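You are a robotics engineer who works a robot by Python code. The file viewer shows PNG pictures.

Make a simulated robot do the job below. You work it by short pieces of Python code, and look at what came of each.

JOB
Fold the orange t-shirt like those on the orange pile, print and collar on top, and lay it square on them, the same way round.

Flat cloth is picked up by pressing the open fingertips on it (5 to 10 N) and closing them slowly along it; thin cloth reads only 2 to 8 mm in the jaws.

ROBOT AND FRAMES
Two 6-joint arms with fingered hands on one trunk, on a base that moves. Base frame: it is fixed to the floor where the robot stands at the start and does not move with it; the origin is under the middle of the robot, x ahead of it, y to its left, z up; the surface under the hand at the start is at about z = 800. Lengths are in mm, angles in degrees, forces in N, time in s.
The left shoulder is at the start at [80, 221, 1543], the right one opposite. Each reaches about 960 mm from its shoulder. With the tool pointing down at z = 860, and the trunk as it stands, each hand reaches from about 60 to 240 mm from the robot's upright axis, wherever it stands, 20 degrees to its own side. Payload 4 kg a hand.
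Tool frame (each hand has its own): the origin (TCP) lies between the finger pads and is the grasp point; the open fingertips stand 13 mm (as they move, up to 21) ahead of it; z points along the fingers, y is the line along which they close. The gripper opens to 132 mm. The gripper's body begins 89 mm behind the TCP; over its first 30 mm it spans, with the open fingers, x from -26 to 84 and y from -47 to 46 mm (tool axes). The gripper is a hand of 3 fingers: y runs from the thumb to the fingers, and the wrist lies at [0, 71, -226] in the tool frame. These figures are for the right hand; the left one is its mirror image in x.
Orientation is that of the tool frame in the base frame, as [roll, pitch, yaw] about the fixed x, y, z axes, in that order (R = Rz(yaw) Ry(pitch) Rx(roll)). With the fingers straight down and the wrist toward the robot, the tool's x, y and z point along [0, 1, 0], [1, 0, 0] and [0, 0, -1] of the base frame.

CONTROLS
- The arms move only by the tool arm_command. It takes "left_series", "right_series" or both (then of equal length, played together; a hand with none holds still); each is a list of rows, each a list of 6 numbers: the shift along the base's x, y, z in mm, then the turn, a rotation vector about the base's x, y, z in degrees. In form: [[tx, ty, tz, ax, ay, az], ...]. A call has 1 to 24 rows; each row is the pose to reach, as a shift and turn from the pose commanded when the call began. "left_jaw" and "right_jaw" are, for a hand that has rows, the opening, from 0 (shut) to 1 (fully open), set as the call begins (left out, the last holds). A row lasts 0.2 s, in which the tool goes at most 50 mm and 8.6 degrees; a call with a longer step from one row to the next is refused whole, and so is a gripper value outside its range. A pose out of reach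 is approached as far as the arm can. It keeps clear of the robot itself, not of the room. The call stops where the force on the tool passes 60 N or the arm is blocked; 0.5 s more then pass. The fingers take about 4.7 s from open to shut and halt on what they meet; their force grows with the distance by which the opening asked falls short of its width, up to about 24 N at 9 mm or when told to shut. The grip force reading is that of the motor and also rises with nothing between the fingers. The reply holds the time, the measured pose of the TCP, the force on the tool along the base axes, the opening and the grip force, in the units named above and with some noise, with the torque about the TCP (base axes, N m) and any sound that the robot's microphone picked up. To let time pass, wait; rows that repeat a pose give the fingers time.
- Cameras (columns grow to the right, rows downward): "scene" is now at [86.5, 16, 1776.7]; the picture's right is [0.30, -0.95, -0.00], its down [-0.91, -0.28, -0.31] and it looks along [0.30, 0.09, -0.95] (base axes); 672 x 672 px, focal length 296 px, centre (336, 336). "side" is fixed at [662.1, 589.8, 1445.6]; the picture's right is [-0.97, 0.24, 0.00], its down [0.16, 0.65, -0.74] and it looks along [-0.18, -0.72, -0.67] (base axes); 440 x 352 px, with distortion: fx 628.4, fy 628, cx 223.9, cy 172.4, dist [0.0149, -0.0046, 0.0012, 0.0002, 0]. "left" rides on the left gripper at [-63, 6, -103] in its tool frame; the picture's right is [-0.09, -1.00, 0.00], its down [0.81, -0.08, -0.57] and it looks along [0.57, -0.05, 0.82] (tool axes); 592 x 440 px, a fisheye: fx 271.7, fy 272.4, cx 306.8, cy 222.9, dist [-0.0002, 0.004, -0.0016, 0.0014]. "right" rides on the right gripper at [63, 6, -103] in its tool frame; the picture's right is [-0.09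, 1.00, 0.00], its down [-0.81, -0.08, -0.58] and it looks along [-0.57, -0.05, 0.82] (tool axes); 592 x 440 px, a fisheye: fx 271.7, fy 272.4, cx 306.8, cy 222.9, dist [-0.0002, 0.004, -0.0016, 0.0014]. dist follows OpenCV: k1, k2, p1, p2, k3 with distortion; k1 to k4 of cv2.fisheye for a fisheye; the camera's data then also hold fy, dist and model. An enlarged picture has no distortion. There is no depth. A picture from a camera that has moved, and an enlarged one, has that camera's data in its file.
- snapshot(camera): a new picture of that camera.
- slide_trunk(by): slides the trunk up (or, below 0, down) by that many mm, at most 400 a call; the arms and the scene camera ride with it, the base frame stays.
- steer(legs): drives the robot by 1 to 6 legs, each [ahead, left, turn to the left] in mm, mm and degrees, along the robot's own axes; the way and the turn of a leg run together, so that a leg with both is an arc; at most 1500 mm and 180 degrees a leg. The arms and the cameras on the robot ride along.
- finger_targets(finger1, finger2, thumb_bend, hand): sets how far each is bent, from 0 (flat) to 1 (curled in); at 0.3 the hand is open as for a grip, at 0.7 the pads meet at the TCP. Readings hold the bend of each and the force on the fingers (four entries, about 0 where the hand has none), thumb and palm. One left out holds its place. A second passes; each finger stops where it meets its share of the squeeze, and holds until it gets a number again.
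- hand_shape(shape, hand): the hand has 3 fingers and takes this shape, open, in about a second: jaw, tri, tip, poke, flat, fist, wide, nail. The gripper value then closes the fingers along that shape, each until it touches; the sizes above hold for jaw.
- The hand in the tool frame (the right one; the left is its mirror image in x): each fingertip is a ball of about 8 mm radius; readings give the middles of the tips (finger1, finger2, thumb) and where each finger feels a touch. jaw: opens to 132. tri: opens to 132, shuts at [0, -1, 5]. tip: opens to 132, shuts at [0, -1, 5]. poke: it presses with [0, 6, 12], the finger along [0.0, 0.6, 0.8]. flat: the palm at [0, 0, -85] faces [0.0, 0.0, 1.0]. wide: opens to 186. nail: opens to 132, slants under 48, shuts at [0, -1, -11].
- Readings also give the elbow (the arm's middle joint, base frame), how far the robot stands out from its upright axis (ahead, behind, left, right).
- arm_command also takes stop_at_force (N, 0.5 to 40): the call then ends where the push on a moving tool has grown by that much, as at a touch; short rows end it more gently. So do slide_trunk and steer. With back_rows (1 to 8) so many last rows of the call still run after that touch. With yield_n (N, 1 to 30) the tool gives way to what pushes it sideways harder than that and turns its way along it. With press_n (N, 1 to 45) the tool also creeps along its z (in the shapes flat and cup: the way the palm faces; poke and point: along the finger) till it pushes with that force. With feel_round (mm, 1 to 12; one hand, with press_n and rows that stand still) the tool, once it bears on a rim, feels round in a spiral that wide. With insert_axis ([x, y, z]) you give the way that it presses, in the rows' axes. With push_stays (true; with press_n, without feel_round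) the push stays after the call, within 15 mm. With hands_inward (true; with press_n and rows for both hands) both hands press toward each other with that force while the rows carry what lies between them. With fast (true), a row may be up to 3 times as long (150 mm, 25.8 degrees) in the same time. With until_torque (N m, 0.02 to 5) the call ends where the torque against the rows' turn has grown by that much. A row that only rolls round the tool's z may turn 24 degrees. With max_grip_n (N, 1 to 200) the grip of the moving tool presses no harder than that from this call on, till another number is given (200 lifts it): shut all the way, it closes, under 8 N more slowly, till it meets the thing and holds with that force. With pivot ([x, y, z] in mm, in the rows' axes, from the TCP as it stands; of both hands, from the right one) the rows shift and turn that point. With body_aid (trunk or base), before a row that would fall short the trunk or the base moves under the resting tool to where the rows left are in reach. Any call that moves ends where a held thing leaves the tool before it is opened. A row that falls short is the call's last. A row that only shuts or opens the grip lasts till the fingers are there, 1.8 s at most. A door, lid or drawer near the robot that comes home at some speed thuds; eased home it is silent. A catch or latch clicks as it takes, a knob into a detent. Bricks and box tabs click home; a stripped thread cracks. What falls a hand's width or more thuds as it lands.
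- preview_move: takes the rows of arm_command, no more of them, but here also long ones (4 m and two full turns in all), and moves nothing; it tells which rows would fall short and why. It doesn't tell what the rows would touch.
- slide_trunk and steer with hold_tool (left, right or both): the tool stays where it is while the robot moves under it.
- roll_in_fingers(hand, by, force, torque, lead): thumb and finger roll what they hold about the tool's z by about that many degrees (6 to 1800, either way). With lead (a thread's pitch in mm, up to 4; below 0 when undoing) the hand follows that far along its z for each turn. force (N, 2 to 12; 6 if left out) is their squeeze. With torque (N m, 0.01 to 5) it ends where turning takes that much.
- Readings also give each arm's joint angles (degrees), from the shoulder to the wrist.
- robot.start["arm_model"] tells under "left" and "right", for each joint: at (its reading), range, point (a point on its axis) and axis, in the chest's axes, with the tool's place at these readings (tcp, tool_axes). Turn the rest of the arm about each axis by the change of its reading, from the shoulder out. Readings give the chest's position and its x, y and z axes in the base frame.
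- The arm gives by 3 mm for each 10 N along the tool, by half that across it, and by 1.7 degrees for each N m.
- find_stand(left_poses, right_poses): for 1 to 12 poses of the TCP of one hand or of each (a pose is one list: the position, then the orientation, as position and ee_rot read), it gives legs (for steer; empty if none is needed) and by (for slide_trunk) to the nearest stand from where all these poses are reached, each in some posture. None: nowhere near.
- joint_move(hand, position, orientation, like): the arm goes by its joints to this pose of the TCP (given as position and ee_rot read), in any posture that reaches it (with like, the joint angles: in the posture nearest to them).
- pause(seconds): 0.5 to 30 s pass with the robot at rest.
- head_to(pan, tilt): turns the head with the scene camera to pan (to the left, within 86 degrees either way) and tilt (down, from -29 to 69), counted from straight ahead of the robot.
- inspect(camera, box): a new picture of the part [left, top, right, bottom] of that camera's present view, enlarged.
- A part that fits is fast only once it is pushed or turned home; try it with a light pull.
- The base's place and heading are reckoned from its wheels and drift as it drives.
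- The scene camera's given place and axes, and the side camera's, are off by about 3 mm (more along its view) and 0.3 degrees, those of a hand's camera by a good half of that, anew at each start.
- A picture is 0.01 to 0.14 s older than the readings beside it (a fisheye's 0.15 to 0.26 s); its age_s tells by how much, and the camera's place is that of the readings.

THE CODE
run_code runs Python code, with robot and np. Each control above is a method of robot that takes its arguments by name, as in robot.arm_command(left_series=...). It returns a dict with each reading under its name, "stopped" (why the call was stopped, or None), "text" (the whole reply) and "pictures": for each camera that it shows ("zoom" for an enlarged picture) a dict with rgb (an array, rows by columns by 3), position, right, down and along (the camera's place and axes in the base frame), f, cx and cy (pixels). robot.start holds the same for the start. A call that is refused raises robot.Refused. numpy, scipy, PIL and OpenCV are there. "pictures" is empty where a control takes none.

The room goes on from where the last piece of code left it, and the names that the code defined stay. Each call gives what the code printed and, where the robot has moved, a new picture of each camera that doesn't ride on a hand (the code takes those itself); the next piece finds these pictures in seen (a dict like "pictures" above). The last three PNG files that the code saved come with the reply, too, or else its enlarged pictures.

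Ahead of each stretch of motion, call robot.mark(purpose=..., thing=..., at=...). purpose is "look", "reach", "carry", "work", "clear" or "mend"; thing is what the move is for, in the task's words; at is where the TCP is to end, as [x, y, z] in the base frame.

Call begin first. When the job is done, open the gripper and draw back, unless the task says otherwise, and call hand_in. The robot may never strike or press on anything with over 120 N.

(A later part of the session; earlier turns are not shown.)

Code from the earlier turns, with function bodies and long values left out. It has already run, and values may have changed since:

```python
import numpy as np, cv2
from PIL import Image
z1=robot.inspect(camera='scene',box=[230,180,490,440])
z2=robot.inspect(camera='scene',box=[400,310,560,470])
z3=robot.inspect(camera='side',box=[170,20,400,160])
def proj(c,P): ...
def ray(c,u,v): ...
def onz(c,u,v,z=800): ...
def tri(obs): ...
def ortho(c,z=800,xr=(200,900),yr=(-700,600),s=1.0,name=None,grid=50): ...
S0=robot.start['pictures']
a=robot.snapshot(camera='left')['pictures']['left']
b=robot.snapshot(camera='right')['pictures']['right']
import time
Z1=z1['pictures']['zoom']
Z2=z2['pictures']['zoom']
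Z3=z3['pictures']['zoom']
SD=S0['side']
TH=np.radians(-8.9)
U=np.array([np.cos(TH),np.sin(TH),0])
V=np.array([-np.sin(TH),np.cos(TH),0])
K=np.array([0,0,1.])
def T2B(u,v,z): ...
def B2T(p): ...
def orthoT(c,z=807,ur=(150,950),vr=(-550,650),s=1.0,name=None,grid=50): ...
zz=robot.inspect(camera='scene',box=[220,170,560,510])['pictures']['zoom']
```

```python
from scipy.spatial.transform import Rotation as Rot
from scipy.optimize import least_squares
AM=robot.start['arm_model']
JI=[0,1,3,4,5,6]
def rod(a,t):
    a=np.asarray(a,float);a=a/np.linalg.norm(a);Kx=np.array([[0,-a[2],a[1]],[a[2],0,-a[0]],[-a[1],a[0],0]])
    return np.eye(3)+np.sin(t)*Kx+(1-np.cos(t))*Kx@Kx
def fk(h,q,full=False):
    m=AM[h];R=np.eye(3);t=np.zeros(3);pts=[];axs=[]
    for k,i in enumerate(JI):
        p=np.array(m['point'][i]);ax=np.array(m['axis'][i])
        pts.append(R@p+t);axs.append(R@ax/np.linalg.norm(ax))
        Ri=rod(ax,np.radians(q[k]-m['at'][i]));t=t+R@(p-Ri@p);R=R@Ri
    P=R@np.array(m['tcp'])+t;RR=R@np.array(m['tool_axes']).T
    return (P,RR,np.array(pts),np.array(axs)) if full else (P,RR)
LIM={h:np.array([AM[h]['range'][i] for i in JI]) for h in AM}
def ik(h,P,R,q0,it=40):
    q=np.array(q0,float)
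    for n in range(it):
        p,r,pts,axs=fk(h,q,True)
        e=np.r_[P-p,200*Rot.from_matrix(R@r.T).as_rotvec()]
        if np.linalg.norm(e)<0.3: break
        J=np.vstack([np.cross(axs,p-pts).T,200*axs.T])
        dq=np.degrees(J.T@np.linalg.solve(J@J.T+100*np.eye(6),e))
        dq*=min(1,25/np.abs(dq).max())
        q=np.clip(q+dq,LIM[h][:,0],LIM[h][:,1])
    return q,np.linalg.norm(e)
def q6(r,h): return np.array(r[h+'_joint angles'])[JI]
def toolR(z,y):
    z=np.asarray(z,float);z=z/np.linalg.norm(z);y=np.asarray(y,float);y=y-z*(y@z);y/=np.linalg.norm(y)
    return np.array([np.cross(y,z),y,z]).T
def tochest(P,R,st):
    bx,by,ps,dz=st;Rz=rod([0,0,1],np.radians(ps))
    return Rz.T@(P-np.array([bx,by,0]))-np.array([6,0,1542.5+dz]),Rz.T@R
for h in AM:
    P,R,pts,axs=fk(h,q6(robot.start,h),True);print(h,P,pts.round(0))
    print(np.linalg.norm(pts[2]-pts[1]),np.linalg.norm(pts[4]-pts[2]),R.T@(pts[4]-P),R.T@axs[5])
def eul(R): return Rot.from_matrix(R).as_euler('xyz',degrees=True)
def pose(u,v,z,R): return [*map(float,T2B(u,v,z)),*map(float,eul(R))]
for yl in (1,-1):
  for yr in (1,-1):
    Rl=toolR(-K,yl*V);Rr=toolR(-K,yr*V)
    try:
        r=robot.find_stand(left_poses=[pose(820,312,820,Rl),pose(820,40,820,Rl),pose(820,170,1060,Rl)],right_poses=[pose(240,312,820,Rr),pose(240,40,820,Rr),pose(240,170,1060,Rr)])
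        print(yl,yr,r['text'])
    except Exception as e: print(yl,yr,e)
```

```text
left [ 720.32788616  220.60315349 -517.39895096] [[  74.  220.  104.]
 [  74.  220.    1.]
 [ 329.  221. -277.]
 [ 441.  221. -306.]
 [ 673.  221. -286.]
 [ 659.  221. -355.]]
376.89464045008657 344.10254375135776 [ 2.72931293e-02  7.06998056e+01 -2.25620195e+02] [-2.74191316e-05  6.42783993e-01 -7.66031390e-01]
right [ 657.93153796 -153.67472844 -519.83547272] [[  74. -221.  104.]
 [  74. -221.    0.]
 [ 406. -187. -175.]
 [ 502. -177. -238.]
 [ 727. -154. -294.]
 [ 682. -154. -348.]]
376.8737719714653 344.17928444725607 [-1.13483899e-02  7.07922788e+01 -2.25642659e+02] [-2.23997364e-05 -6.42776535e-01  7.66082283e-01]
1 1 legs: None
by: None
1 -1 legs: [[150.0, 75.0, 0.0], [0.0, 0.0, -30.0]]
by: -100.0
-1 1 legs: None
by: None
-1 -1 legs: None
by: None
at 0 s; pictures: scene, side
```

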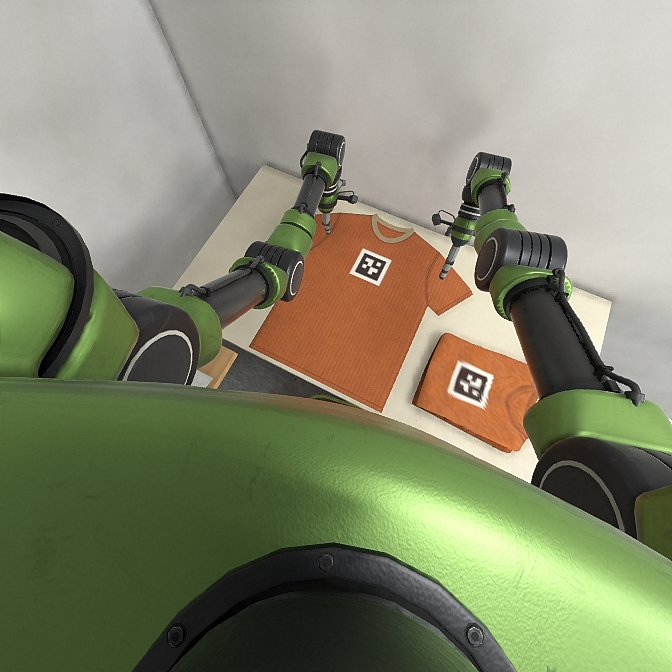

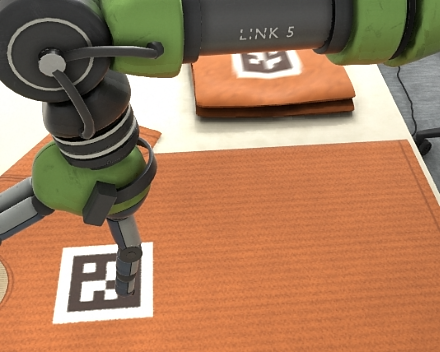

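```python
def stand(ub,vb,phi,dz):
    p=T2B(ub,vb,0);return (p[0],p[1],np.degrees(TH)+phi,dz)
def handR(ydir,fwd=0,out=0,fdir=U,odir=V):
    # fwd: fingers lean toward fdir; out: hand body leans toward odir
    R=toolR(-K,ydir)
    R=rod(np.cross(-K,fdir),np.radians(fwd))@R
    R=rod(np.cross(K,odir),np.radians(out))@R
    return R
def ik_any(h,P,R,st,seed=None):
    Pc,Rc=tochest(P,R,st)
    # analytic seed
    W=Pc+Rc@np.array([0,70.7,-225.6]);sg=1 if h=='left' else -1
    d=W-np.array([74,sg*220.8,0.5]);L=np.linalg.norm(d)
    if L>720.5: return None,720.5-L
    az=np.degrees(np.arctan2(d[1],d[0]))*sg
    best=None
    for j6 in (0,110,-110):
        for j4 in (0,70,-70):
            q,e=ik(h,Pc,Rc,[az,40,70,j4,-70,j6] if seed is None else seed,it=25)
            if e<1:
                m=np.min(np.minimum(q-LIM[h][:,0],LIM[h][:,1]-q))
                if best is None or m>best[1]: best=(q,m)
                return best
            if seed is not None: return None,-e
    return None,-1
t0=time.time()
for phi in (0,-20,-35,-50,-65):
  for vb in (100,200,300):
    for dz in (-200,-300):
        st=stand(0,vb,phi,dz);row=[]
        for fwd in (0,10,20,30):
            ms=[ik_any('left',T2B(820,v,820),handR(V,fwd),st)[1] for v in (312,35)]
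            row.append(round(min(ms)))
        print(phi,vb,dz,row)
print(time.time()-t0)
```

```text
0 100 -200 [-106, -72, -43, -19]
0 100 -300 [-75, -40, -8, 37]
0 200 -200 [-137, -105, -77, -54]
0 200 -300 [-108, -74, -43, -17]
0 300 -200 [-179, -148, -121, -100]
0 300 -300 [-151, -118, -90, -65]
-20 100 -200 [-32, 18, 33, 38]
-20 100 -300 [17, 18, 21, 27]
-20 200 -200 [-62, -30, -2, 37]
-20 200 -300 [-29, 22, 27, 33]
-20 300 -200 [-102, -72, -46, -26]
-20 300 -300 [-71, -39, -11, 32]
-35 100 -200 [23, 23, 26, 32]
-35 100 -300 [8, 11, 15, 21]
-35 200 -200 [-11, 27, 32, 38]
-35 200 -300 [12, 15, 20, 27]
-35 300 -200 [-48, -18, 28, 42]
-35 300 -300 [-15, 21, 26, 34]
-50 100 -200 [16, 17, 21, 27]
-50 100 -300 [3, 6, 10, 16]
-50 200 -200 [18, 21, 26, 33]
-50 200 -300 [6, 10, 15, 22]
-50 300 -200 [-3, 27, 33, 40]
-50 300 -300 [11, 15, 21, 28]
-65 100 -200 [15, 15, 15, 13]
-65 100 -300 [1, 3, 7, 12]
-65 200 -200 [14, 17, 22, 23]
-65 200 -300 [2, 6, 11, 17]
-65 300 -200 [18, 22, 28, 34]
-65 300 -300 [6, 10, 16, 23]
0.3957819938659668
at 0 s; pictures: none, as the robot has not moved
```

```python
def Rof(e): return Rot.from_euler('xyz',e,degrees=True).as_matrix()
cur=robot.start
def rows_for(h,poses,r):
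    P0=np.array(r[h+'_position']);R0=Rof(r[h+'_ee_rot'])
    return [[*map(float,P-P0),*map(float,np.degrees(Rot.from_matrix(R@R0.T).as_rotvec()))] for P,R in poses]
def emul(poses,st,r):
    C=np.array(r['chest position']);A=np.array(r['chest axes']).T
    out=[]
    for P,R in poses:
        Pc,Rc=tochest(P,R,st);out.append((C+A@Pc,A@Rc))
    return out
def prev(Lp,Rp,st,r=None):
    r=r or cur
    return robot.preview_move(left_series=rows_for('left',emul(Lp,st,r),r),right_series=rows_for('right',emul(Rp,st,r),r))
def track(h,poses,st,q0,n=8):
    q=np.array(q0,float);P0,R0=fk(h,q);out=[]
    for P,R in poses:
        Pc,Rc=tochest(P,R,st);rv=Rot.from_matrix(Rc@R0.T).as_rotvec();em=0;mm=99
        for t in np.linspace(0,1,n+1)[1:]:
            q,e=ik(h,P0+t*(Pc-P0),Rot.from_rotvec(t*rv).as_matrix()@R0,q);em=max(em,e)
            mm=min(mm,np.min(np.minimum(q-LIM[h][:,0],LIM[h][:,1]-q)))
        out.append((q.copy(),em,e,mm));P0,R0=Pc,Rc
    return out
def showtrack(h,poses,st,q0):
    for q,em,e,mm in track(h,poses,st,q0): print('  ',h,q.round(0),'errmax',round(em),'end',round(e),'margin',round(mm))
for st_ in [(0,80,35,-250),(0,80,25,-280),(0,0,45,-250)]:
    st=stand(*st_)
    Rf=handR(-V,10);Rn=handR(V,0)
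    seq=[(312,900),(312,820),(130,1060),(330,825)]
    Rp=[(T2B(820,v,z),Rf) for v,z in seq];Lp=[(T2B(245,v,z),Rn) for v,z in seq]
    print(st_);showtrack('left',Lp,st,q6(cur,'left'));showtrack('right',Rp,st,q6(cur,'right'))
    r=prev(Lp,Rp,st);print(r['text'])
print(r.keys())
```

```text
(0, 80, 35, -250)
   left [ -20.    1.  133.   55. -115.  114.] errmax 130 end 83 margin 0
   left [ -21.   -6.  125.   46. -115.  100.] errmax 76 end 27 margin 0
   left [ -53.   26.  139.   58. -115.  161.] errmax 101 end 101 margin 0
   left [ -18.   -5.  125.   47. -115.   98.] errmax 91 end 41 margin 0
   right [  8.  51.  51.  32. -76. 112.] errmax 0 end 0 margin 1
   right [  8.  52.  36.  35. -64. 104.] errmax 0 end 0 margin 34
   right [  24.   51.   80.   39. -108.  118.] errmax 0 end 0 margin 7
   right [  7.  55.  31.  35. -62. 104.] errmax 0 end 0 margin 11
left hand would fall short: row 1, 2, 3, 4 (row 1: joint 5 at its end (1 is at the shoulder); short by 399.0 mm and 54.0 degrees; no clear posture reaches the last pose from here; it does with the base 71.0 mm ahead and 71.0 to the left; it does with the tool turned by [3.0, -15.0, 0.0] degrees about the base axes; with body_aid the robot looks for a place from which the rows are in reach)
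left fingertips at the last pose, as now bent (base frame): [[393.0, 118.0, 1070.0], [373.0, 132.0, 1070.0], [298.0, 3.0, 1071.0]]
right fingertips at the last pose, as now bent (base frame): [[777.0, -334.0, 1072.0], [758.0, -320.0, 1067.0], [853.0, -205.0, 1070.0]]
(0, 80, 25, -280)
   left [  -8.   -0.  142.   63. -115.  123.] errmax 144 end 110 margin 0
   left [ -10.  -10.  134.   49. -115.  104.] errmax 103 end 49 margin 0
   left [ -46.   31.  146.   65. -115.  172.] errmax 130 end 130 margin 0
   left [  -6.   -9.  134.   50. -115.  103.] errmax 118 end 67 margin 0
   right [ -3.  63.  32.  33. -69. 110.] errmax 2 end 0 margin 5
   right [ -3.  70.   4.  39. -52.  96.] errmax 11 end 11 margin 2
   right [  10.   74.   44.   36.  -95. -172.] errmax 722 end 289 margin 0
   right [  -2.   63.   34.   36.  -62. -172.] errmax 359 end 359 margin 0
left hand would fall short: row 1, 2, 3, 4 (row 1: joint 5 at its end (1 is at the shoulder); short by 406.0 mm and 63.0 degrees; no clear posture reaches the last pose from here; it does with the base 71.0 mm ahead and 71.0 to the left; it does with the tool turned by [10.0, -28.0, 0.0] degrees about the base axes; with body_aid the robot looks for a place from which the rows are in reach)
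right hand would fall short: row 1, 2, 4 (row 1: the arm is stretched; short by 204.0 mm and 99.0 degrees; the last pose is in reach with the trunk moved by -50.0 mm; with body_aid the robot looks for a place from which the rows are in reach)
left fingertips at the last pose, as now bent (base frame): [[367.0, 185.0, 1100.0], [345.0, 195.0, 1100.0], [293.0, 55.0, 1101.0]]
right fingertips at the last pose, as now bent (base frame): [[823.0, -193.0, 1101.0], [802.0, -183.0, 1097.0], [875.0, -53.0, 1100.0]]
(0, 0, 45, -250)
   left [ -17.   11.  122.   58. -115.  105.] errmax 144 end 119 margin 0
   left [ -18.    4.  114.   47. -115.   90.] errmax 113 end 68 margin 0
   left [ -45.   28.  135.   71. -115.  156.] errmax 118 end 118 margin 0
   left [ -16.    6.  113.   47. -115.   89.] errmax 115 end 79 margin 0
   right [ 14.  52.  49.  30. -73. 116.] errmax 5 end 0 margin 0
   right [ 14.  53.  34.  33. -61. 108.] errmax 0 end 0 margin 32
   right [  29.   50.   82.   37. -107.  121.] errmax 0 end 0 margin 8
   right [ 13.  57.  27.  34. -58. 107.] errmax 0 end 0 margin 13
left hand would fall short: row 1, 2, 3, 4 (row 1: joint 5 at its end (1 is at the shoulder); short by 350.0 mm and 46.0 degrees; no clear posture reaches the last pose from here; it does with the base 141.0 mm ahead and 141.0 to the left; it does with the tool turned by [0.0, -30.0, 0.0] degrees about the base axes; with body_aid the robot looks for a place from which the rows are in reach)
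left fingertips at the last pose, as now bent (base frame): [[464.0, 104.0, 1069.0], [447.0, 121.0, 1069.0], [350.0, 7.0, 1071.0]]
right fingertips at the last pose, as now bent (base frame): [[764.0, -408.0, 1072.0], [747.0, -391.0, 1067.0], [861.0, -294.0, 1070.0]]
dict_keys(['stopped', 'text', 'left hand would fall short', 'left fingertips at the last pose, as now bent (base frame)', 'right fingertips at the last pose, as now bent (base frame)', 'pictures'])
at 0 s; pictures: scene, side
```

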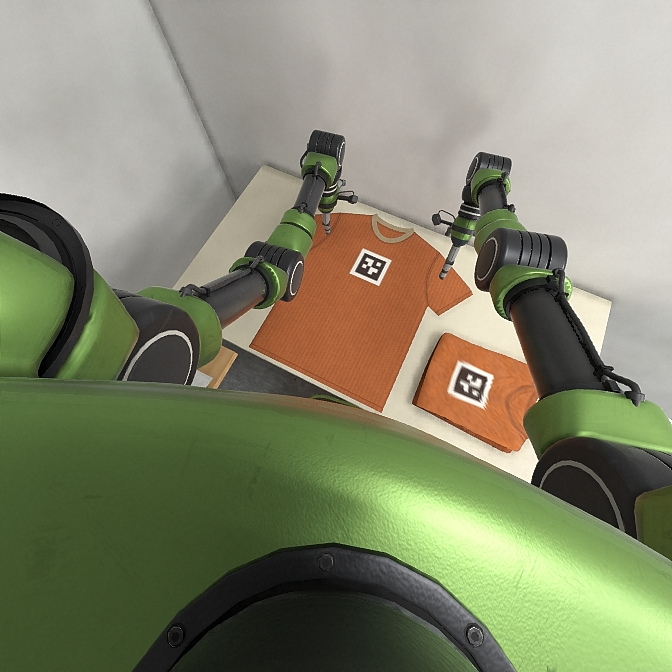

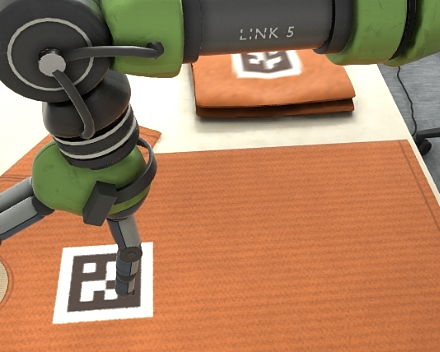

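```python
def aik(h,Pc,Rc):
    # analytic IK, elbow as at start; returns list of solutions
    sg=1 if h=='left' else -1
    W=Pc+Rc@np.array([0,70.75,-225.6]);d=W-np.array([74,sg*220.8,0.5])
    L=np.linalg.norm(d);a,b_=376.9,344.1
    if L>a+b_-0.2 or L<40: return None
    az=np.arctan2(d[1],d[0]);rr=np.hypot(d[0],d[1])
    el=np.arctan2(rr,-d[2])
    A=np.arccos(np.clip((a*a+L*L-b_*b_)/(2*a*L),-1,1));B=np.pi-np.arccos(np.clip((a*a+b_*b_-L*L)/(2*a*b_),-1,1))
    up=el-A;fo=up+B
    f=np.array([np.sin(fo)*np.cos(az),np.sin(fo)*np.sin(az),-np.cos(fo)])
    fl=Rc@np.array([0,-0.6428,0.766])
    j5=np.degrees(np.arccos(np.clip(f@fl,-1,1)))
    E=np.array([74,sg*220.8,0.5])+a*np.array([np.sin(up)*np.cos(az),np.sin(up)*np.sin(az),-np.cos(up)])
    return dict(az=np.degrees(az)*sg,up=np.degrees(up),B=np.degrees(B),j5=j5,L=L,E=E,W=W,f=f,fl=fl)
for h in AM:
    print(aik(h,*fk(h,q6(cur,h))),q6(cur,h))
print('rows: TCP z below shoulder; cols: radial distance; min/max |yaw| (0 = y away from shoulder) with j5<112')
for zz_ in (-700,-600,-550,-500,-450,-400,-350,-300,-250,-200,-100):
    s=''
    for r_ in range(100,800,60):
        ok=[]
        for yaw in range(0,181,5):
            R=toolR(-K,[np.cos(np.radians(yaw)),np.sin(np.radians(yaw)),0])
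            o=aik('left',np.array([74+r_,220.8,zz_]),R)
            if o and o['j5']<112 and o['B']<140: ok.append(yaw)
        s+=(f'{min(ok):3d}-{max(ok):3d} ' if ok else '   .    ')
    print(f'{zz_:5d}',s)
print('     ',''.join(f'{r_:5d}   ' for r_ in range(100,800,60)))
```

```text
{'az': np.float64(-0.022114252110025837), 'up': np.float64(42.51590934598502), 'B': np.float64(46.067703724171935), 'j5': np.float64(99.55256070827336), 'L': np.float64(663.6415424216189), 'E': array([ 328.70707948,  220.70169159, -277.30911431]), 'W': array([ 672.70191794,  220.5689211 , -285.81461172]), 'f': array([ 9.99694387e-01, -3.85848574e-04, -2.47180977e-02]), 'fl': array([-1.90275964e-01,  1.19649958e-04, -9.81691519e-01])} [   0.    36.5   58.2    0.  -105.9    0. ]
{'az': np.float64(-5.867338333761945), 'up': np.float64(62.24472239326144), 'B': np.float64(7.574196489473207), 'j5': np.float64(109.21987241511535), 'L': np.float64(719.4288620598387), 'E': array([ 405.78836537, -186.70415352, -175.02083596]), 'W': array([ 727.07104729, -153.68791141, -293.73130751]), 'f': array([ 0.93368986,  0.09594956, -0.34498829]), 'fl': array([-6.37330186e-01,  3.29908142e-04, -7.70585298e-01])} [  -5.9   56.2   19.8    4.2 -115.6    6.4]
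rows: TCP z below shoulder; cols: radial distance; min/max |yaw| (0 = y away from shoulder) with j5<112
 -700   0-180   0-180  20-180  20-180   0-180   0-180   0-180  80-180 130-180    .       .       .    
 -600  70-180  70-180  70-180  70-180  65-180  60-180  55-180  15-180  65-180 115-180    .       .    
 -550  85-180  85-180  80-180  80-180  80-180  75-180  70-180  60-180  30-180  95-180 145-180    .    
 -500 100-180  95-180  95-180  90-180  90-180  85-180  80-180  75-180  55-180  75-180 125-180    .    
 -450    .    105-145 105-180 105-180 100-180  95-180  90-180  85-180  75-180  55-180 110-180    .    
 -400    .       .    115-135 115-180 110-180 105-180 100-180  95-180  85-180  35-180  95-180 155-180 
 -350    .       .       .    130-160 125-180 120-180 110-180 105-180  95-180  75-180  85-180 140-180 
 -300    .       .       .       .    150-180 135-180 125-180 115-180 100-180  85-180  80-180 130-180 
 -250    .       .       .       .       .       .    145-180 125-180 110-180  95-180  80-180 130-180 
 -200    .       .       .       .       .       .       .    145-180 120-180 105-180  80-180 130-180 
 -100    .       .       .       .       .       .       .       .    150-180 115-180  85-180 140-180 
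        100     160     220     280     340     400     460     520     580     640     700     760
at 0 s; pictures: none, as the robot has not moved
```

```python
def fullik(h,Pc,Rc):
    o=aik(h,Pc,Rc)
    if o is None: return None
    az=np.radians(o['az'])*(1 if h=='left' else -1)
    n=np.array([np.sin(az),-np.cos(az),0])   # pitch axis (raising)
    f=o['f'];fl=o['fl']
    a5=np.cross(fl,f);a5/=np.linalg.norm(a5)+1e-9  # with j5 negative
    j4=np.degrees(np.arctan2(np.cross(n,a5)@f,n@a5))
    xt=-Rc[:,0]
    j6=np.degrees(np.arctan2(np.cross(a5,xt)@fl,a5@xt))
    sg=-1 if h=='left' else 1
    o['q']=np.array([o['az'],o['up']-6.03,o['B']+12.2,sg*j4,-o['j5']-6.4,sg*j6]);return o
rng=np.random.default_rng(0)
for h in AM:
    for i in range(4):
        q=np.array([rng.uniform(-40,40),rng.uniform(0,60),rng.uniform(30,120),rng.uniform(-70,70),rng.uniform(-110,-40),rng.uniform(-160,160)])
        print(q.round(1),fullik(h,*fk(h,q))['q'].round(1))
```

```text
[ 11.   16.2  33.7 -67.7 -53.1 132.1] [ 10.9  16.2  33.8 -72.2 -57.3 139.6]
[   8.5   43.8   78.9   60.9  -52.9 -159.1] [   8.5   43.7   79.    65.4  -56.4 -166.3]
[ 28.6   2.   95.7 -45.4 -49.6  13.3] [ 28.5   2.   95.8 -49.7 -51.8  19.7]
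[-16.   25.4  32.5 -52.6 -63.1  47.1] [-16.   25.4  32.6 -55.5 -65.7  53. ]
[  9.2  23.  119.7  67.3 -62.   48.1] [  9.3  23.  119.8  70.7 -66.1  41.4]
[ 15.1  23.3  42.2  31.  -73.2 -60.7] [ 15.   23.3  42.1  32.3 -74.2 -64.3]
[ -1.1  53.4 114.1 -19.9 -70.  -57. ] [ -1.1  53.3 114.1 -20.8 -70.4 -54.6]
[  7.5  20.3  65.2  54.6 -94.1  39.4] [  7.5  20.3  65.3  54.5 -96.8  34.2]
at 0 s; pictures: none, as the robot has not moved
```

```python
def fullik(h,Pc,Rc):
    o=aik(h,Pc,Rc)
    if o is None: return None
    az=np.radians(o['az'])*(1 if h=='left' else -1)
    n=np.array([np.sin(az),-np.cos(az),0])
    f=rod(n,np.radians(6.36))@o['f'];fl=o['fl']
    a5=np.cross(fl,f);a5/=np.linalg.norm(a5)+1e-9
    j4=np.degrees(np.arctan2(np.cross(n,a5)@f,n@a5))
    xt=-Rc[:,0]
    j6=np.degrees(np.arctan2(np.cross(a5,xt)@fl,a5@xt))
    j5=np.degrees(np.arccos(np.clip(f@fl,-1,1)))
    sg=-1 if h=='left' else 1
    o['q']=np.array([o['az'],o['up']-6.03,o['B']+12.15,sg*j4,-j5,sg*j6]);return o
for h in AM:
    for i in range(3):
        q=np.array([rng.uniform(-40,40),rng.uniform(0,60),rng.uniform(30,120),rng.uniform(-70,70),rng.uniform(-110,-40),rng.uniform(-160,160)])
        print(q.round(1),fullik(h,*fk(h,q))['q'].round(1))
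def marg(h,P,R,st):
    o=fullik(h,*tochest(P,R,st))
    if o is None: return -99,None
    q=o['q'];return min(np.min(q-LIM[h][:,0]),np.min(LIM[h][:,1]-q),(o['B']-15)),o
def best_tilt(h,p,ys,st,tilts=(0,5,10,15,20,25,30,35,40),m0=6,outs=(0,)):
    for t in tilts:
        for out in outs:
            m,o=marg(h,p,handR(ys*V,t,out),st)
            if m>m0: return t,o
    return None,None
for name,vs in (('left',(312,110)),('right',(35,240))):
  res=[]
  for near,far in (('left','right'),('right','left')):
    for vb in (-100,-50,0,50,100):
      for phi in range(-50,51,10):
        for dz in (-50,-100,-150,-200,-250):
          st=stand(0,vb,phi,dz)
          for yn in (1,-1):
            for yf in (1,-1):
              T=[best_tilt(near,T2B(245,vs[0],820),yn,st),best_tilt(near,T2B(245,vs[1],1040),yn,st),best_tilt(far,T2B(815,vs[0],820),yf,st),best_tilt(far,T2B(815,vs[1],1040),yf,st)]
              if all(t[0] is not None for t in T):
                res.append((2*T[0][0]+T[1][0]+2*T[2][0]+T[3][0],near,vb,phi,dz,yn,yf,[t[0] for t in T],T[0][1]['W'].round(0),T[1][1]['W'].round(0)))
  res.sort(key=lambda x:x[0])
  print(name,len(res))
  for r_ in res[:25]: print(r_)
```

```text
[ -33.3   50.   100.8  -36.5  -48.6 -141.3] [ -33.3   49.9  100.8  -36.5  -48.6 -141.4]
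[ -13.1    9.    70.5   41.5  -93.9 -143.4] [ -13.1    9.    70.5   41.4  -93.9 -143.3]
[ -7.6  11.9  38.2  11.2 -89.1  55. ] [ -7.6  11.9  38.2  11.2 -89.1  55.1]
[-24.   56.5  62.9 -55.2 -66.  136.7] [-24.   56.5  63.  -55.2 -65.9 136.6]
[ -4.8  57.3  75.  -10.5 -66.6 158.4] [ -4.7  57.2  75.  -10.4 -66.6 158.4]
[ 35.9  27.6  98.2  -0.4 -72.9  91.5] [ 35.9  27.6  98.2  -0.3 -72.9  91.5]
left 140
(15, 'right', 0, -50, -150, -1, -1, [0, 0, 0, 15], array([ -33.,  343., -347.]), array([ 121.,  213., -127.]))
(20, 'right', -50, -40, -150, -1, -1, [0, 0, 5, 10], array([  -6.,  381., -347.]), array([ 124.,  226., -127.]))
(20, 'right', -50, -40, -200, -1, -1, [0, 0, 0, 20], array([  -6.,  381., -297.]), array([124., 226., -77.]))
(20, 'right', 50, -50, -100, -1, -1, [0, 0, 5, 10], array([   5.,  311., -397.]), array([ 160.,  181., -177.]))
(20, 'right', 100, -40, -150, -1, 1, [0, 10, 5, 0], array([  91.,  266., -347.]), array([ 191.,   86., -130.]))
(25, 'right', -100, -40, -250, -1, -1, [0, 5, 0, 20], array([ -38.,  419., -247.]), array([ 77., 252., -28.]))
(25, 'right', -50, -30, -150, -1, -1, [0, 0, 10, 5], array([  61.,  375., -347.]), array([ 162.,  200., -127.]))
(25, 'right', -50, -30, -200, -1, -1, [0, 0, 5, 15], array([  61.,  375., -297.]), array([162., 200., -77.]))
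(25, 'right', 0, -50, -100, -1, -1, [0, 0, 10, 5], array([ -33.,  343., -397.]), array([ 121.,  213., -177.]))
(25, 'right', 0, -40, -150, -1, -1, [0, 0, 5, 15], array([  27.,  342., -347.]), array([ 156.,  188., -127.]))
(25, 'right', 50, -50, -150, -1, -1, [0, 5, 0, 20], array([   5.,  311., -347.]), array([ 147.,  166., -128.]))
(25, 'right', 50, -40, -150, -1, -1, [0, 5, 0, 20], array([  59.,  304., -347.]), array([ 174.,  137., -128.]))
(25, 'right', 50, -30, -150, -1, -1, [0, 0, 5, 15], array([ 111.,  288., -347.]), array([ 212.,  113., -127.]))
(25, 'right', 100, -50, -100, -1, -1, [0, 0, 5, 15], array([  43.,  278., -397.]), array([ 198.,  149., -177.]))
(30, 'left', 100, 50, -150, 1, -1, [0, 15, 5, 5], array([ 368.,   -6., -347.]), array([ 176.,  -91., -135.]))
(30, 'right', -100, -30, -200, -1, -1, [0, 0, 10, 10], array([  36.,  418., -297.]), array([137., 243., -77.]))
(30, 'right', -100, -30, -250, -1, -1, [0, 10, 0, 20], array([  36.,  418., -247.]), array([103., 224., -30.]))
(30, 'right', -50, -20, -200, -1, -1, [0, 0, 10, 10], array([ 125.,  357., -297.]), array([194., 168., -77.]))
(30, 'right', 0, -50, -200, -1, -1, [0, 10, 0, 20], array([ -33.,  343., -297.]), array([ 96., 183., -80.]))
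(30, 'right', 0, -40, -100, -1, -1, [0, 0, 15, 0], array([  27.,  342., -397.]), array([ 156.,  188., -177.]))
(30, 'right', 0, -30, -150, -1, -1, [0, 0, 10, 10], array([  86.,  331., -347.]), array([ 187.,  156., -127.]))
(30, 'right', 0, -30, -200, -1, -1, [0, 10, 0, 20], array([  86.,  331., -297.]), array([153., 137., -80.]))
(30, 'right', 0, -20, -150, -1, -1, [0, 0, 15, 0], array([ 142.,  310., -347.]), array([ 211.,  121., -127.]))
(30, 'right', 50, -40, -100, -1, -1, [0, 0, 10, 10], array([  59.,  304., -397.]), array([ 189.,  149., -177.]))
(30, 'right', 50, -40, -150, -1, 1, [0, 5, 10, 5], array([  59.,  304., -347.]), array([ 174.,  137., -128.]))
right 266
(0, 'right', -100, -40, -150, -1, -1, [0, 0, 0, 0], array([ 140.,  207., -347.]), array([   9.,  364., -127.]))
(0, 'right', -100, -40, -200, -1, -1, [0, 0, 0, 0], array([ 140.,  207., -297.]), array([  9., 364., -77.]))
(0, 'right', -100, -40, -250, -1, -1, [0, 0, 0, 0], array([ 140.,  207., -247.]), array([  9., 364., -27.]))
(0, 'right', -100, -30, -200, -1, -1, [0, 0, 0, 0], array([ 174.,  178., -297.]), array([ 72., 356., -77.]))
(0, 'right', -100, -30, -250, -1, -1, [0, 0, 0, 0], array([ 174.,  178., -247.]), array([ 72., 356., -27.]))
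(0, 'right', -50, -50, -150, -1, -1, [0, 0, 0, 0], array([ 141.,  197., -347.]), array([ -16.,  329., -127.]))
(0, 'right', -50, -50, -200, -1, -1, [0, 0, 0, 0], array([ 141.,  197., -297.]), array([-16., 329., -77.]))
(0, 'right', -50, -40, -200, -1, -1, [0, 0, 0, 0], array([ 173.,  168., -297.]), array([ 41., 325., -77.]))
(0, 'right', 0, -50, -150, -1, -1, [0, 0, 0, 0], array([ 179.,  165., -347.]), array([  22.,  296., -127.]))
(5, 'right', 0, -50, -200, -1, -1, [0, 0, 0, 5], array([ 179.,  165., -297.]), array([ 22., 296., -77.]))
(5, 'right', 50, -50, -150, -1, -1, [0, 0, 0, 5], array([ 217.,  133., -347.]), array([  60.,  264., -127.]))
(10, 'right', -100, -20, -250, -1, -1, [0, 0, 5, 0], array([ 202.,  144., -247.]), array([132., 337., -27.]))
(10, 'right', -50, -50, -100, -1, -1, [0, 0, 5, 0], array([ 141.,  197., -397.]), array([ -16.,  329., -177.]))
(10, 'right', -50, -50, -250, -1, -1, [0, 0, 0, 10], array([ 141.,  197., -247.]), array([-16., 329., -27.]))
(10, 'right', -50, -40, -150, -1, -1, [0, 0, 5, 0], array([ 173.,  168., -347.]), array([  41.,  325., -127.]))
(10, 'right', -50, -40, -250, -1, -1, [0, 0, 0, 10], array([ 173.,  168., -247.]), array([ 41., 325., -27.]))
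(10, 'right', -50, -30, -200, -1, -1, [0, 0, 5, 0], array([ 199.,  135., -297.]), array([ 97., 312., -77.]))
(10, 'right', -50, -30, -250, -1, -1, [0, 0, 0, 10], array([ 199.,  135., -247.]), array([ 97., 312., -27.]))
(10, 'right', 0, -50, -100, -1, -1, [0, 0, 5, 0], array([ 179.,  165., -397.]), array([  22.,  296., -177.]))
(10, 'right', 0, -40, -150, -1, -1, [0, 0, 5, 0], array([ 205.,  130., -347.]), array([  73.,  287., -127.]))
(10, 'right', 0, -40, -200, -1, -1, [0, 0, 0, 10], array([ 205.,  130., -297.]), array([ 73., 287., -77.]))
(15, 'right', 0, -50, -250, -1, -1, [0, 0, 0, 15], array([ 179.,  165., -247.]), array([ 22., 296., -27.]))
(15, 'right', 50, -50, -200, -1, -1, [0, 0, 0, 15], array([ 217.,  133., -297.]), array([ 60., 264., -77.]))
(20, 'right', -100, -40, -100, -1, -1, [0, 0, 10, 0], array([ 140.,  207., -397.]), array([   9.,  364., -177.]))
(20, 'right', -100, -30, -150, -1, -1, [0, 0, 10, 0], array([ 174.,  178., -347.]), array([  72.,  356., -127.]))
at 0 s; pictures: none, as the robot has not moved
```

```python
C0=np.array(cur['chest position']);A0=np.array(cur['chest axes']).T
def probe(h,qs,n0=8):
    q0=q6(cur,h);path=[q0+(np.array(qs[0])-q0)*t for t in np.linspace(0,1,n0+1)[1:]]+[np.array(q) for q in qs[1:]]
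    poses=[]
    for q in path:
        P,R=fk(h,q);poses.append((C0+A0@P,A0@R))
    r=robot.preview_move(**{h+'_series':rows_for(h,poses,cur)})
    return r.get(h+' hand would fall short'),path
import re
t0=time.time()
for j2,j3,j5,j6 in [(-10,90,-90,110),(0,110,-100,110),(15,100,-100,110),(15,120,-100,110),(30,100,-100,110),(30,125,-100,110),(45,110,-100,110),(0,90,-100,-150)]:
    qs=[[az,j2,j3,0,j5,j6] for az in range(0,-96,-6)]
    s,path=probe('left',qs)
    if s:
        m=re.search(r'\(row (\d+): ([^;]*);',s);i=int(m.group(1))-1
        P,R,pts,_=fk('left',path[i],True)
        print((j2,j3,j5,j6),'az',path[i][0],m.group(2),'E',pts[2].round(0),'W',pts[4].round(0),'P',P.round(0))
    else: print((j2,j3,j5,j6),'clear')
print(time.time()-t0)
```

```text
(-10, 90, -90, 110) clear
(0, 110, -100, 110) clear
(15, 100, -100, 110) az -48 the arm would meet the other arm E [ 165.  121. -352.] W [ 383. -121. -241.] P [ 465.  -84. -459.]
(15, 120, -100, 110) az -48 the arm would meet the other arm E [ 165.  121. -352.] W [ 344.  -78. -136.] P [ 475.  -96. -332.]
(30, 100, -100, 110) az -36 the arm would meet the other arm E [ 253.   91. -305.] W [ 484.  -77. -113.] P [ 602.  -57. -317.]
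(30, 125, -100, 110) az -54 the arm would meet the other arm E [ 205.   42. -305.] W [ 309. -103.  -10.] P [ 473. -183. -160.]
(45, 110, -100, 110) az -60 the arm would meet the other arm E [ 221.  -32. -237.] W [ 309. -187.   57.] P [ 464. -284.  -93.]
(0, 90, -100, -150) az -36 joint 6 at its end (1 is at the shoulder) E [ 106.  198. -374.] W [ 383.   -3. -411.] P [ 264.   28. -613.]
1.8685953617095947
at 0 s; pictures: scene, side
```

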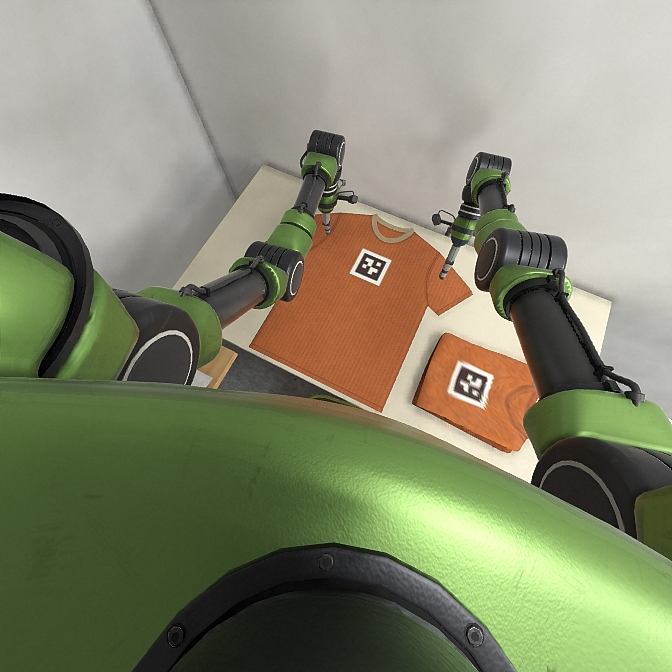

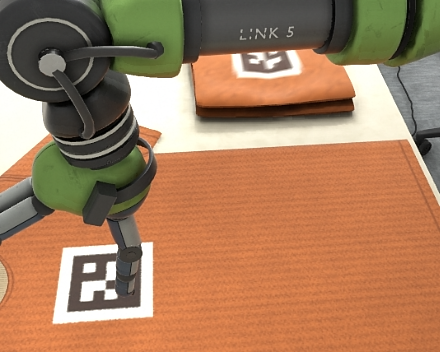

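```python
def probe2(qs,n0=8):
    ser={}
    for h,qq in (('left',qs),('right',[[70,56,30,0,-100,6]]*len(qs))):
        q0=q6(cur,h);path=[q0+(np.array(qq[0])-q0)*t for t in np.linspace(0,1,n0+1)[1:]]+[np.array(q) for q in qq[1:]]
        poses=[]
        for q in path:
            P,R=fk(h,q);poses.append((C0+A0@P,A0@R))
        ser[h+'_series']=rows_for(h,poses,cur)
        if h=='left': lp=path
    r=robot.preview_move(**ser)
    return r.get('left hand would fall short'),lp
for j2,j3,j5,j6 in [(-10,50,-60,90),(-10,70,-60,90),(-10,90,-90,110),(0,110,-100,110),(0,125,-100,110),(0,140,-100,110),(15,100,-100,110),(15,120,-100,110),(30,100,-100,110),(30,60,-100,110),(45,60,-100,110),(60,60,-100,110),(75,60,-100,110)]:
    qs=[[az,j2,j3,0,j5,j6] for az in np.linspace(-30,-105,16)]
    s,path=probe2(qs)
    if s:
        m=re.search(r'\(row (\d+): ([^;]*);',s);i=int(m.group(1))-1
        P,R,pts,_=fk('left',path[i],True)
        print((j2,j3,j5,j6),'az',path[i][0],m.group(2),'E',pts[2].round(0),'W',pts[4].round(0),'P',P.round(0))
    else:
        P,R,pts,_=fk('left',path[-1],True);print((j2,j3,j5,j6),'clear','E',pts[2].round(0),'W',pts[4].round(0),'P',P.round(0))
```

```text
(-10, 50, -60, 90) clear E [  83.  247. -375.] W [  34.   63. -662.] P [ 142.  112. -867.]
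(-10, 70, -60, 90) clear E [  83.  247. -375.] W [  12.  -20. -580.] P [ 100.  -44. -797.]
(-10, 90, -90, 110) clear E [  83.  247. -375.] W [  -2.  -72. -472.] P [  98.  -28. -682.]
(0, 110, -100, 110) clear E [  66.  184. -375.] W [ -21. -139. -294.] P [  60. -168. -514.]
(0, 125, -100, 110) clear E [  66.  184. -375.] W [ -13. -108. -210.] P [  53. -192. -421.]
(0, 140, -100, 110) clear E [  66.  184. -375.] W [   0.  -57. -137.] P [  53. -191. -324.]
(15, 100, -100, 110) clear E [  41.   91. -352.] W [ -44. -223. -242.] P [  32. -271. -461.]
(15, 120, -100, 110) clear E [  41.   91. -352.] W [ -30. -168. -137.] P [  28. -287. -334.]
(30, 100, -100, 110) az -80.0 the arm would meet the other arm E [ 113.    4. -305.] W [ 162. -279. -114.] P [ 262. -345. -318.]
(30, 60, -100, 110) clear E [  18.    8. -306.] W [ -70. -323. -344.] P [  31. -279. -553.]
(45, 60, -100, 110) az -80.0 the arm would meet the other arm E [ 126.  -67. -238.] W [ 185. -402. -186.] P [ 267. -375. -405.]
(60, 60, -100, 110) az -80.0 the arm would meet the other arm E [ 134. -118. -154.] W [ 189. -428.  -16.] P [ 281. -458. -231.]
(75, 60, -100, 110) az -80.0 the arm would meet the other arm E [ 139. -146.  -60.] W [ 185. -410.  155.] P [ 287. -494.  -41.]
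at 0 s; pictures: scene, side
```

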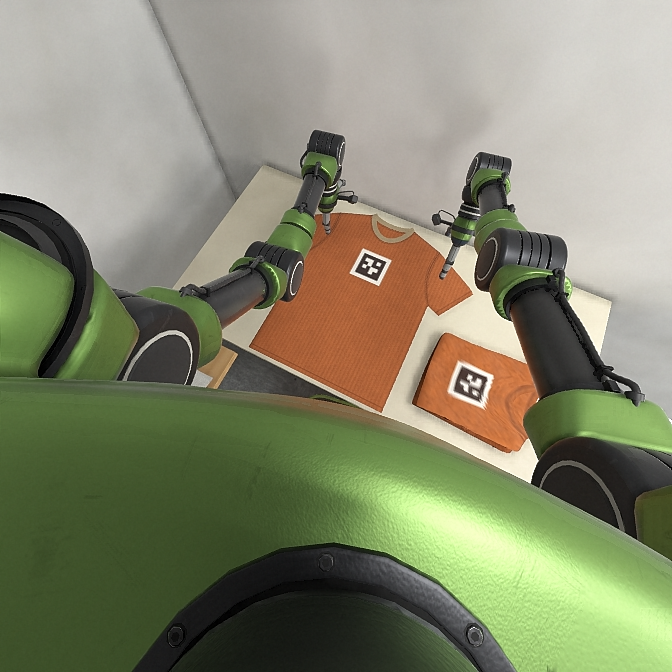

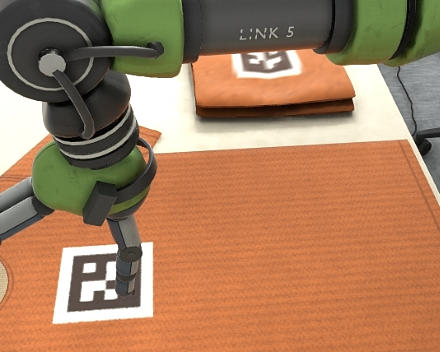

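```python
print('castor',B2T(onz(SD,424,147,40)).round(0))
print('base front',B2T(onz(Z1,225,558,250)).round(0),B2T(onz(Z1,225,558,100)).round(0))
i1=orthoT(b,450,ur=(-700,500),vr=(-1300,100),s=0.5,grid=100)
i2=orthoT(a,838,ur=(-100,500),vr=(200,1100),s=1.0,grid=100)
Image.fromarray(i1).save('a.png');Image.fromarray(i2).save('b.png')
z_=robot.inspect(camera='scene',box=[170,310,370,430])['pictures']['zoom']
Image.fromarray(z_['rgb']).save('c.png')
```

```text
castor [-284. -932.   40.]
base front [198. 195. 250.] [209. 212. 100.]
at 0 s; pictures: a.png, b.png, c.png
```

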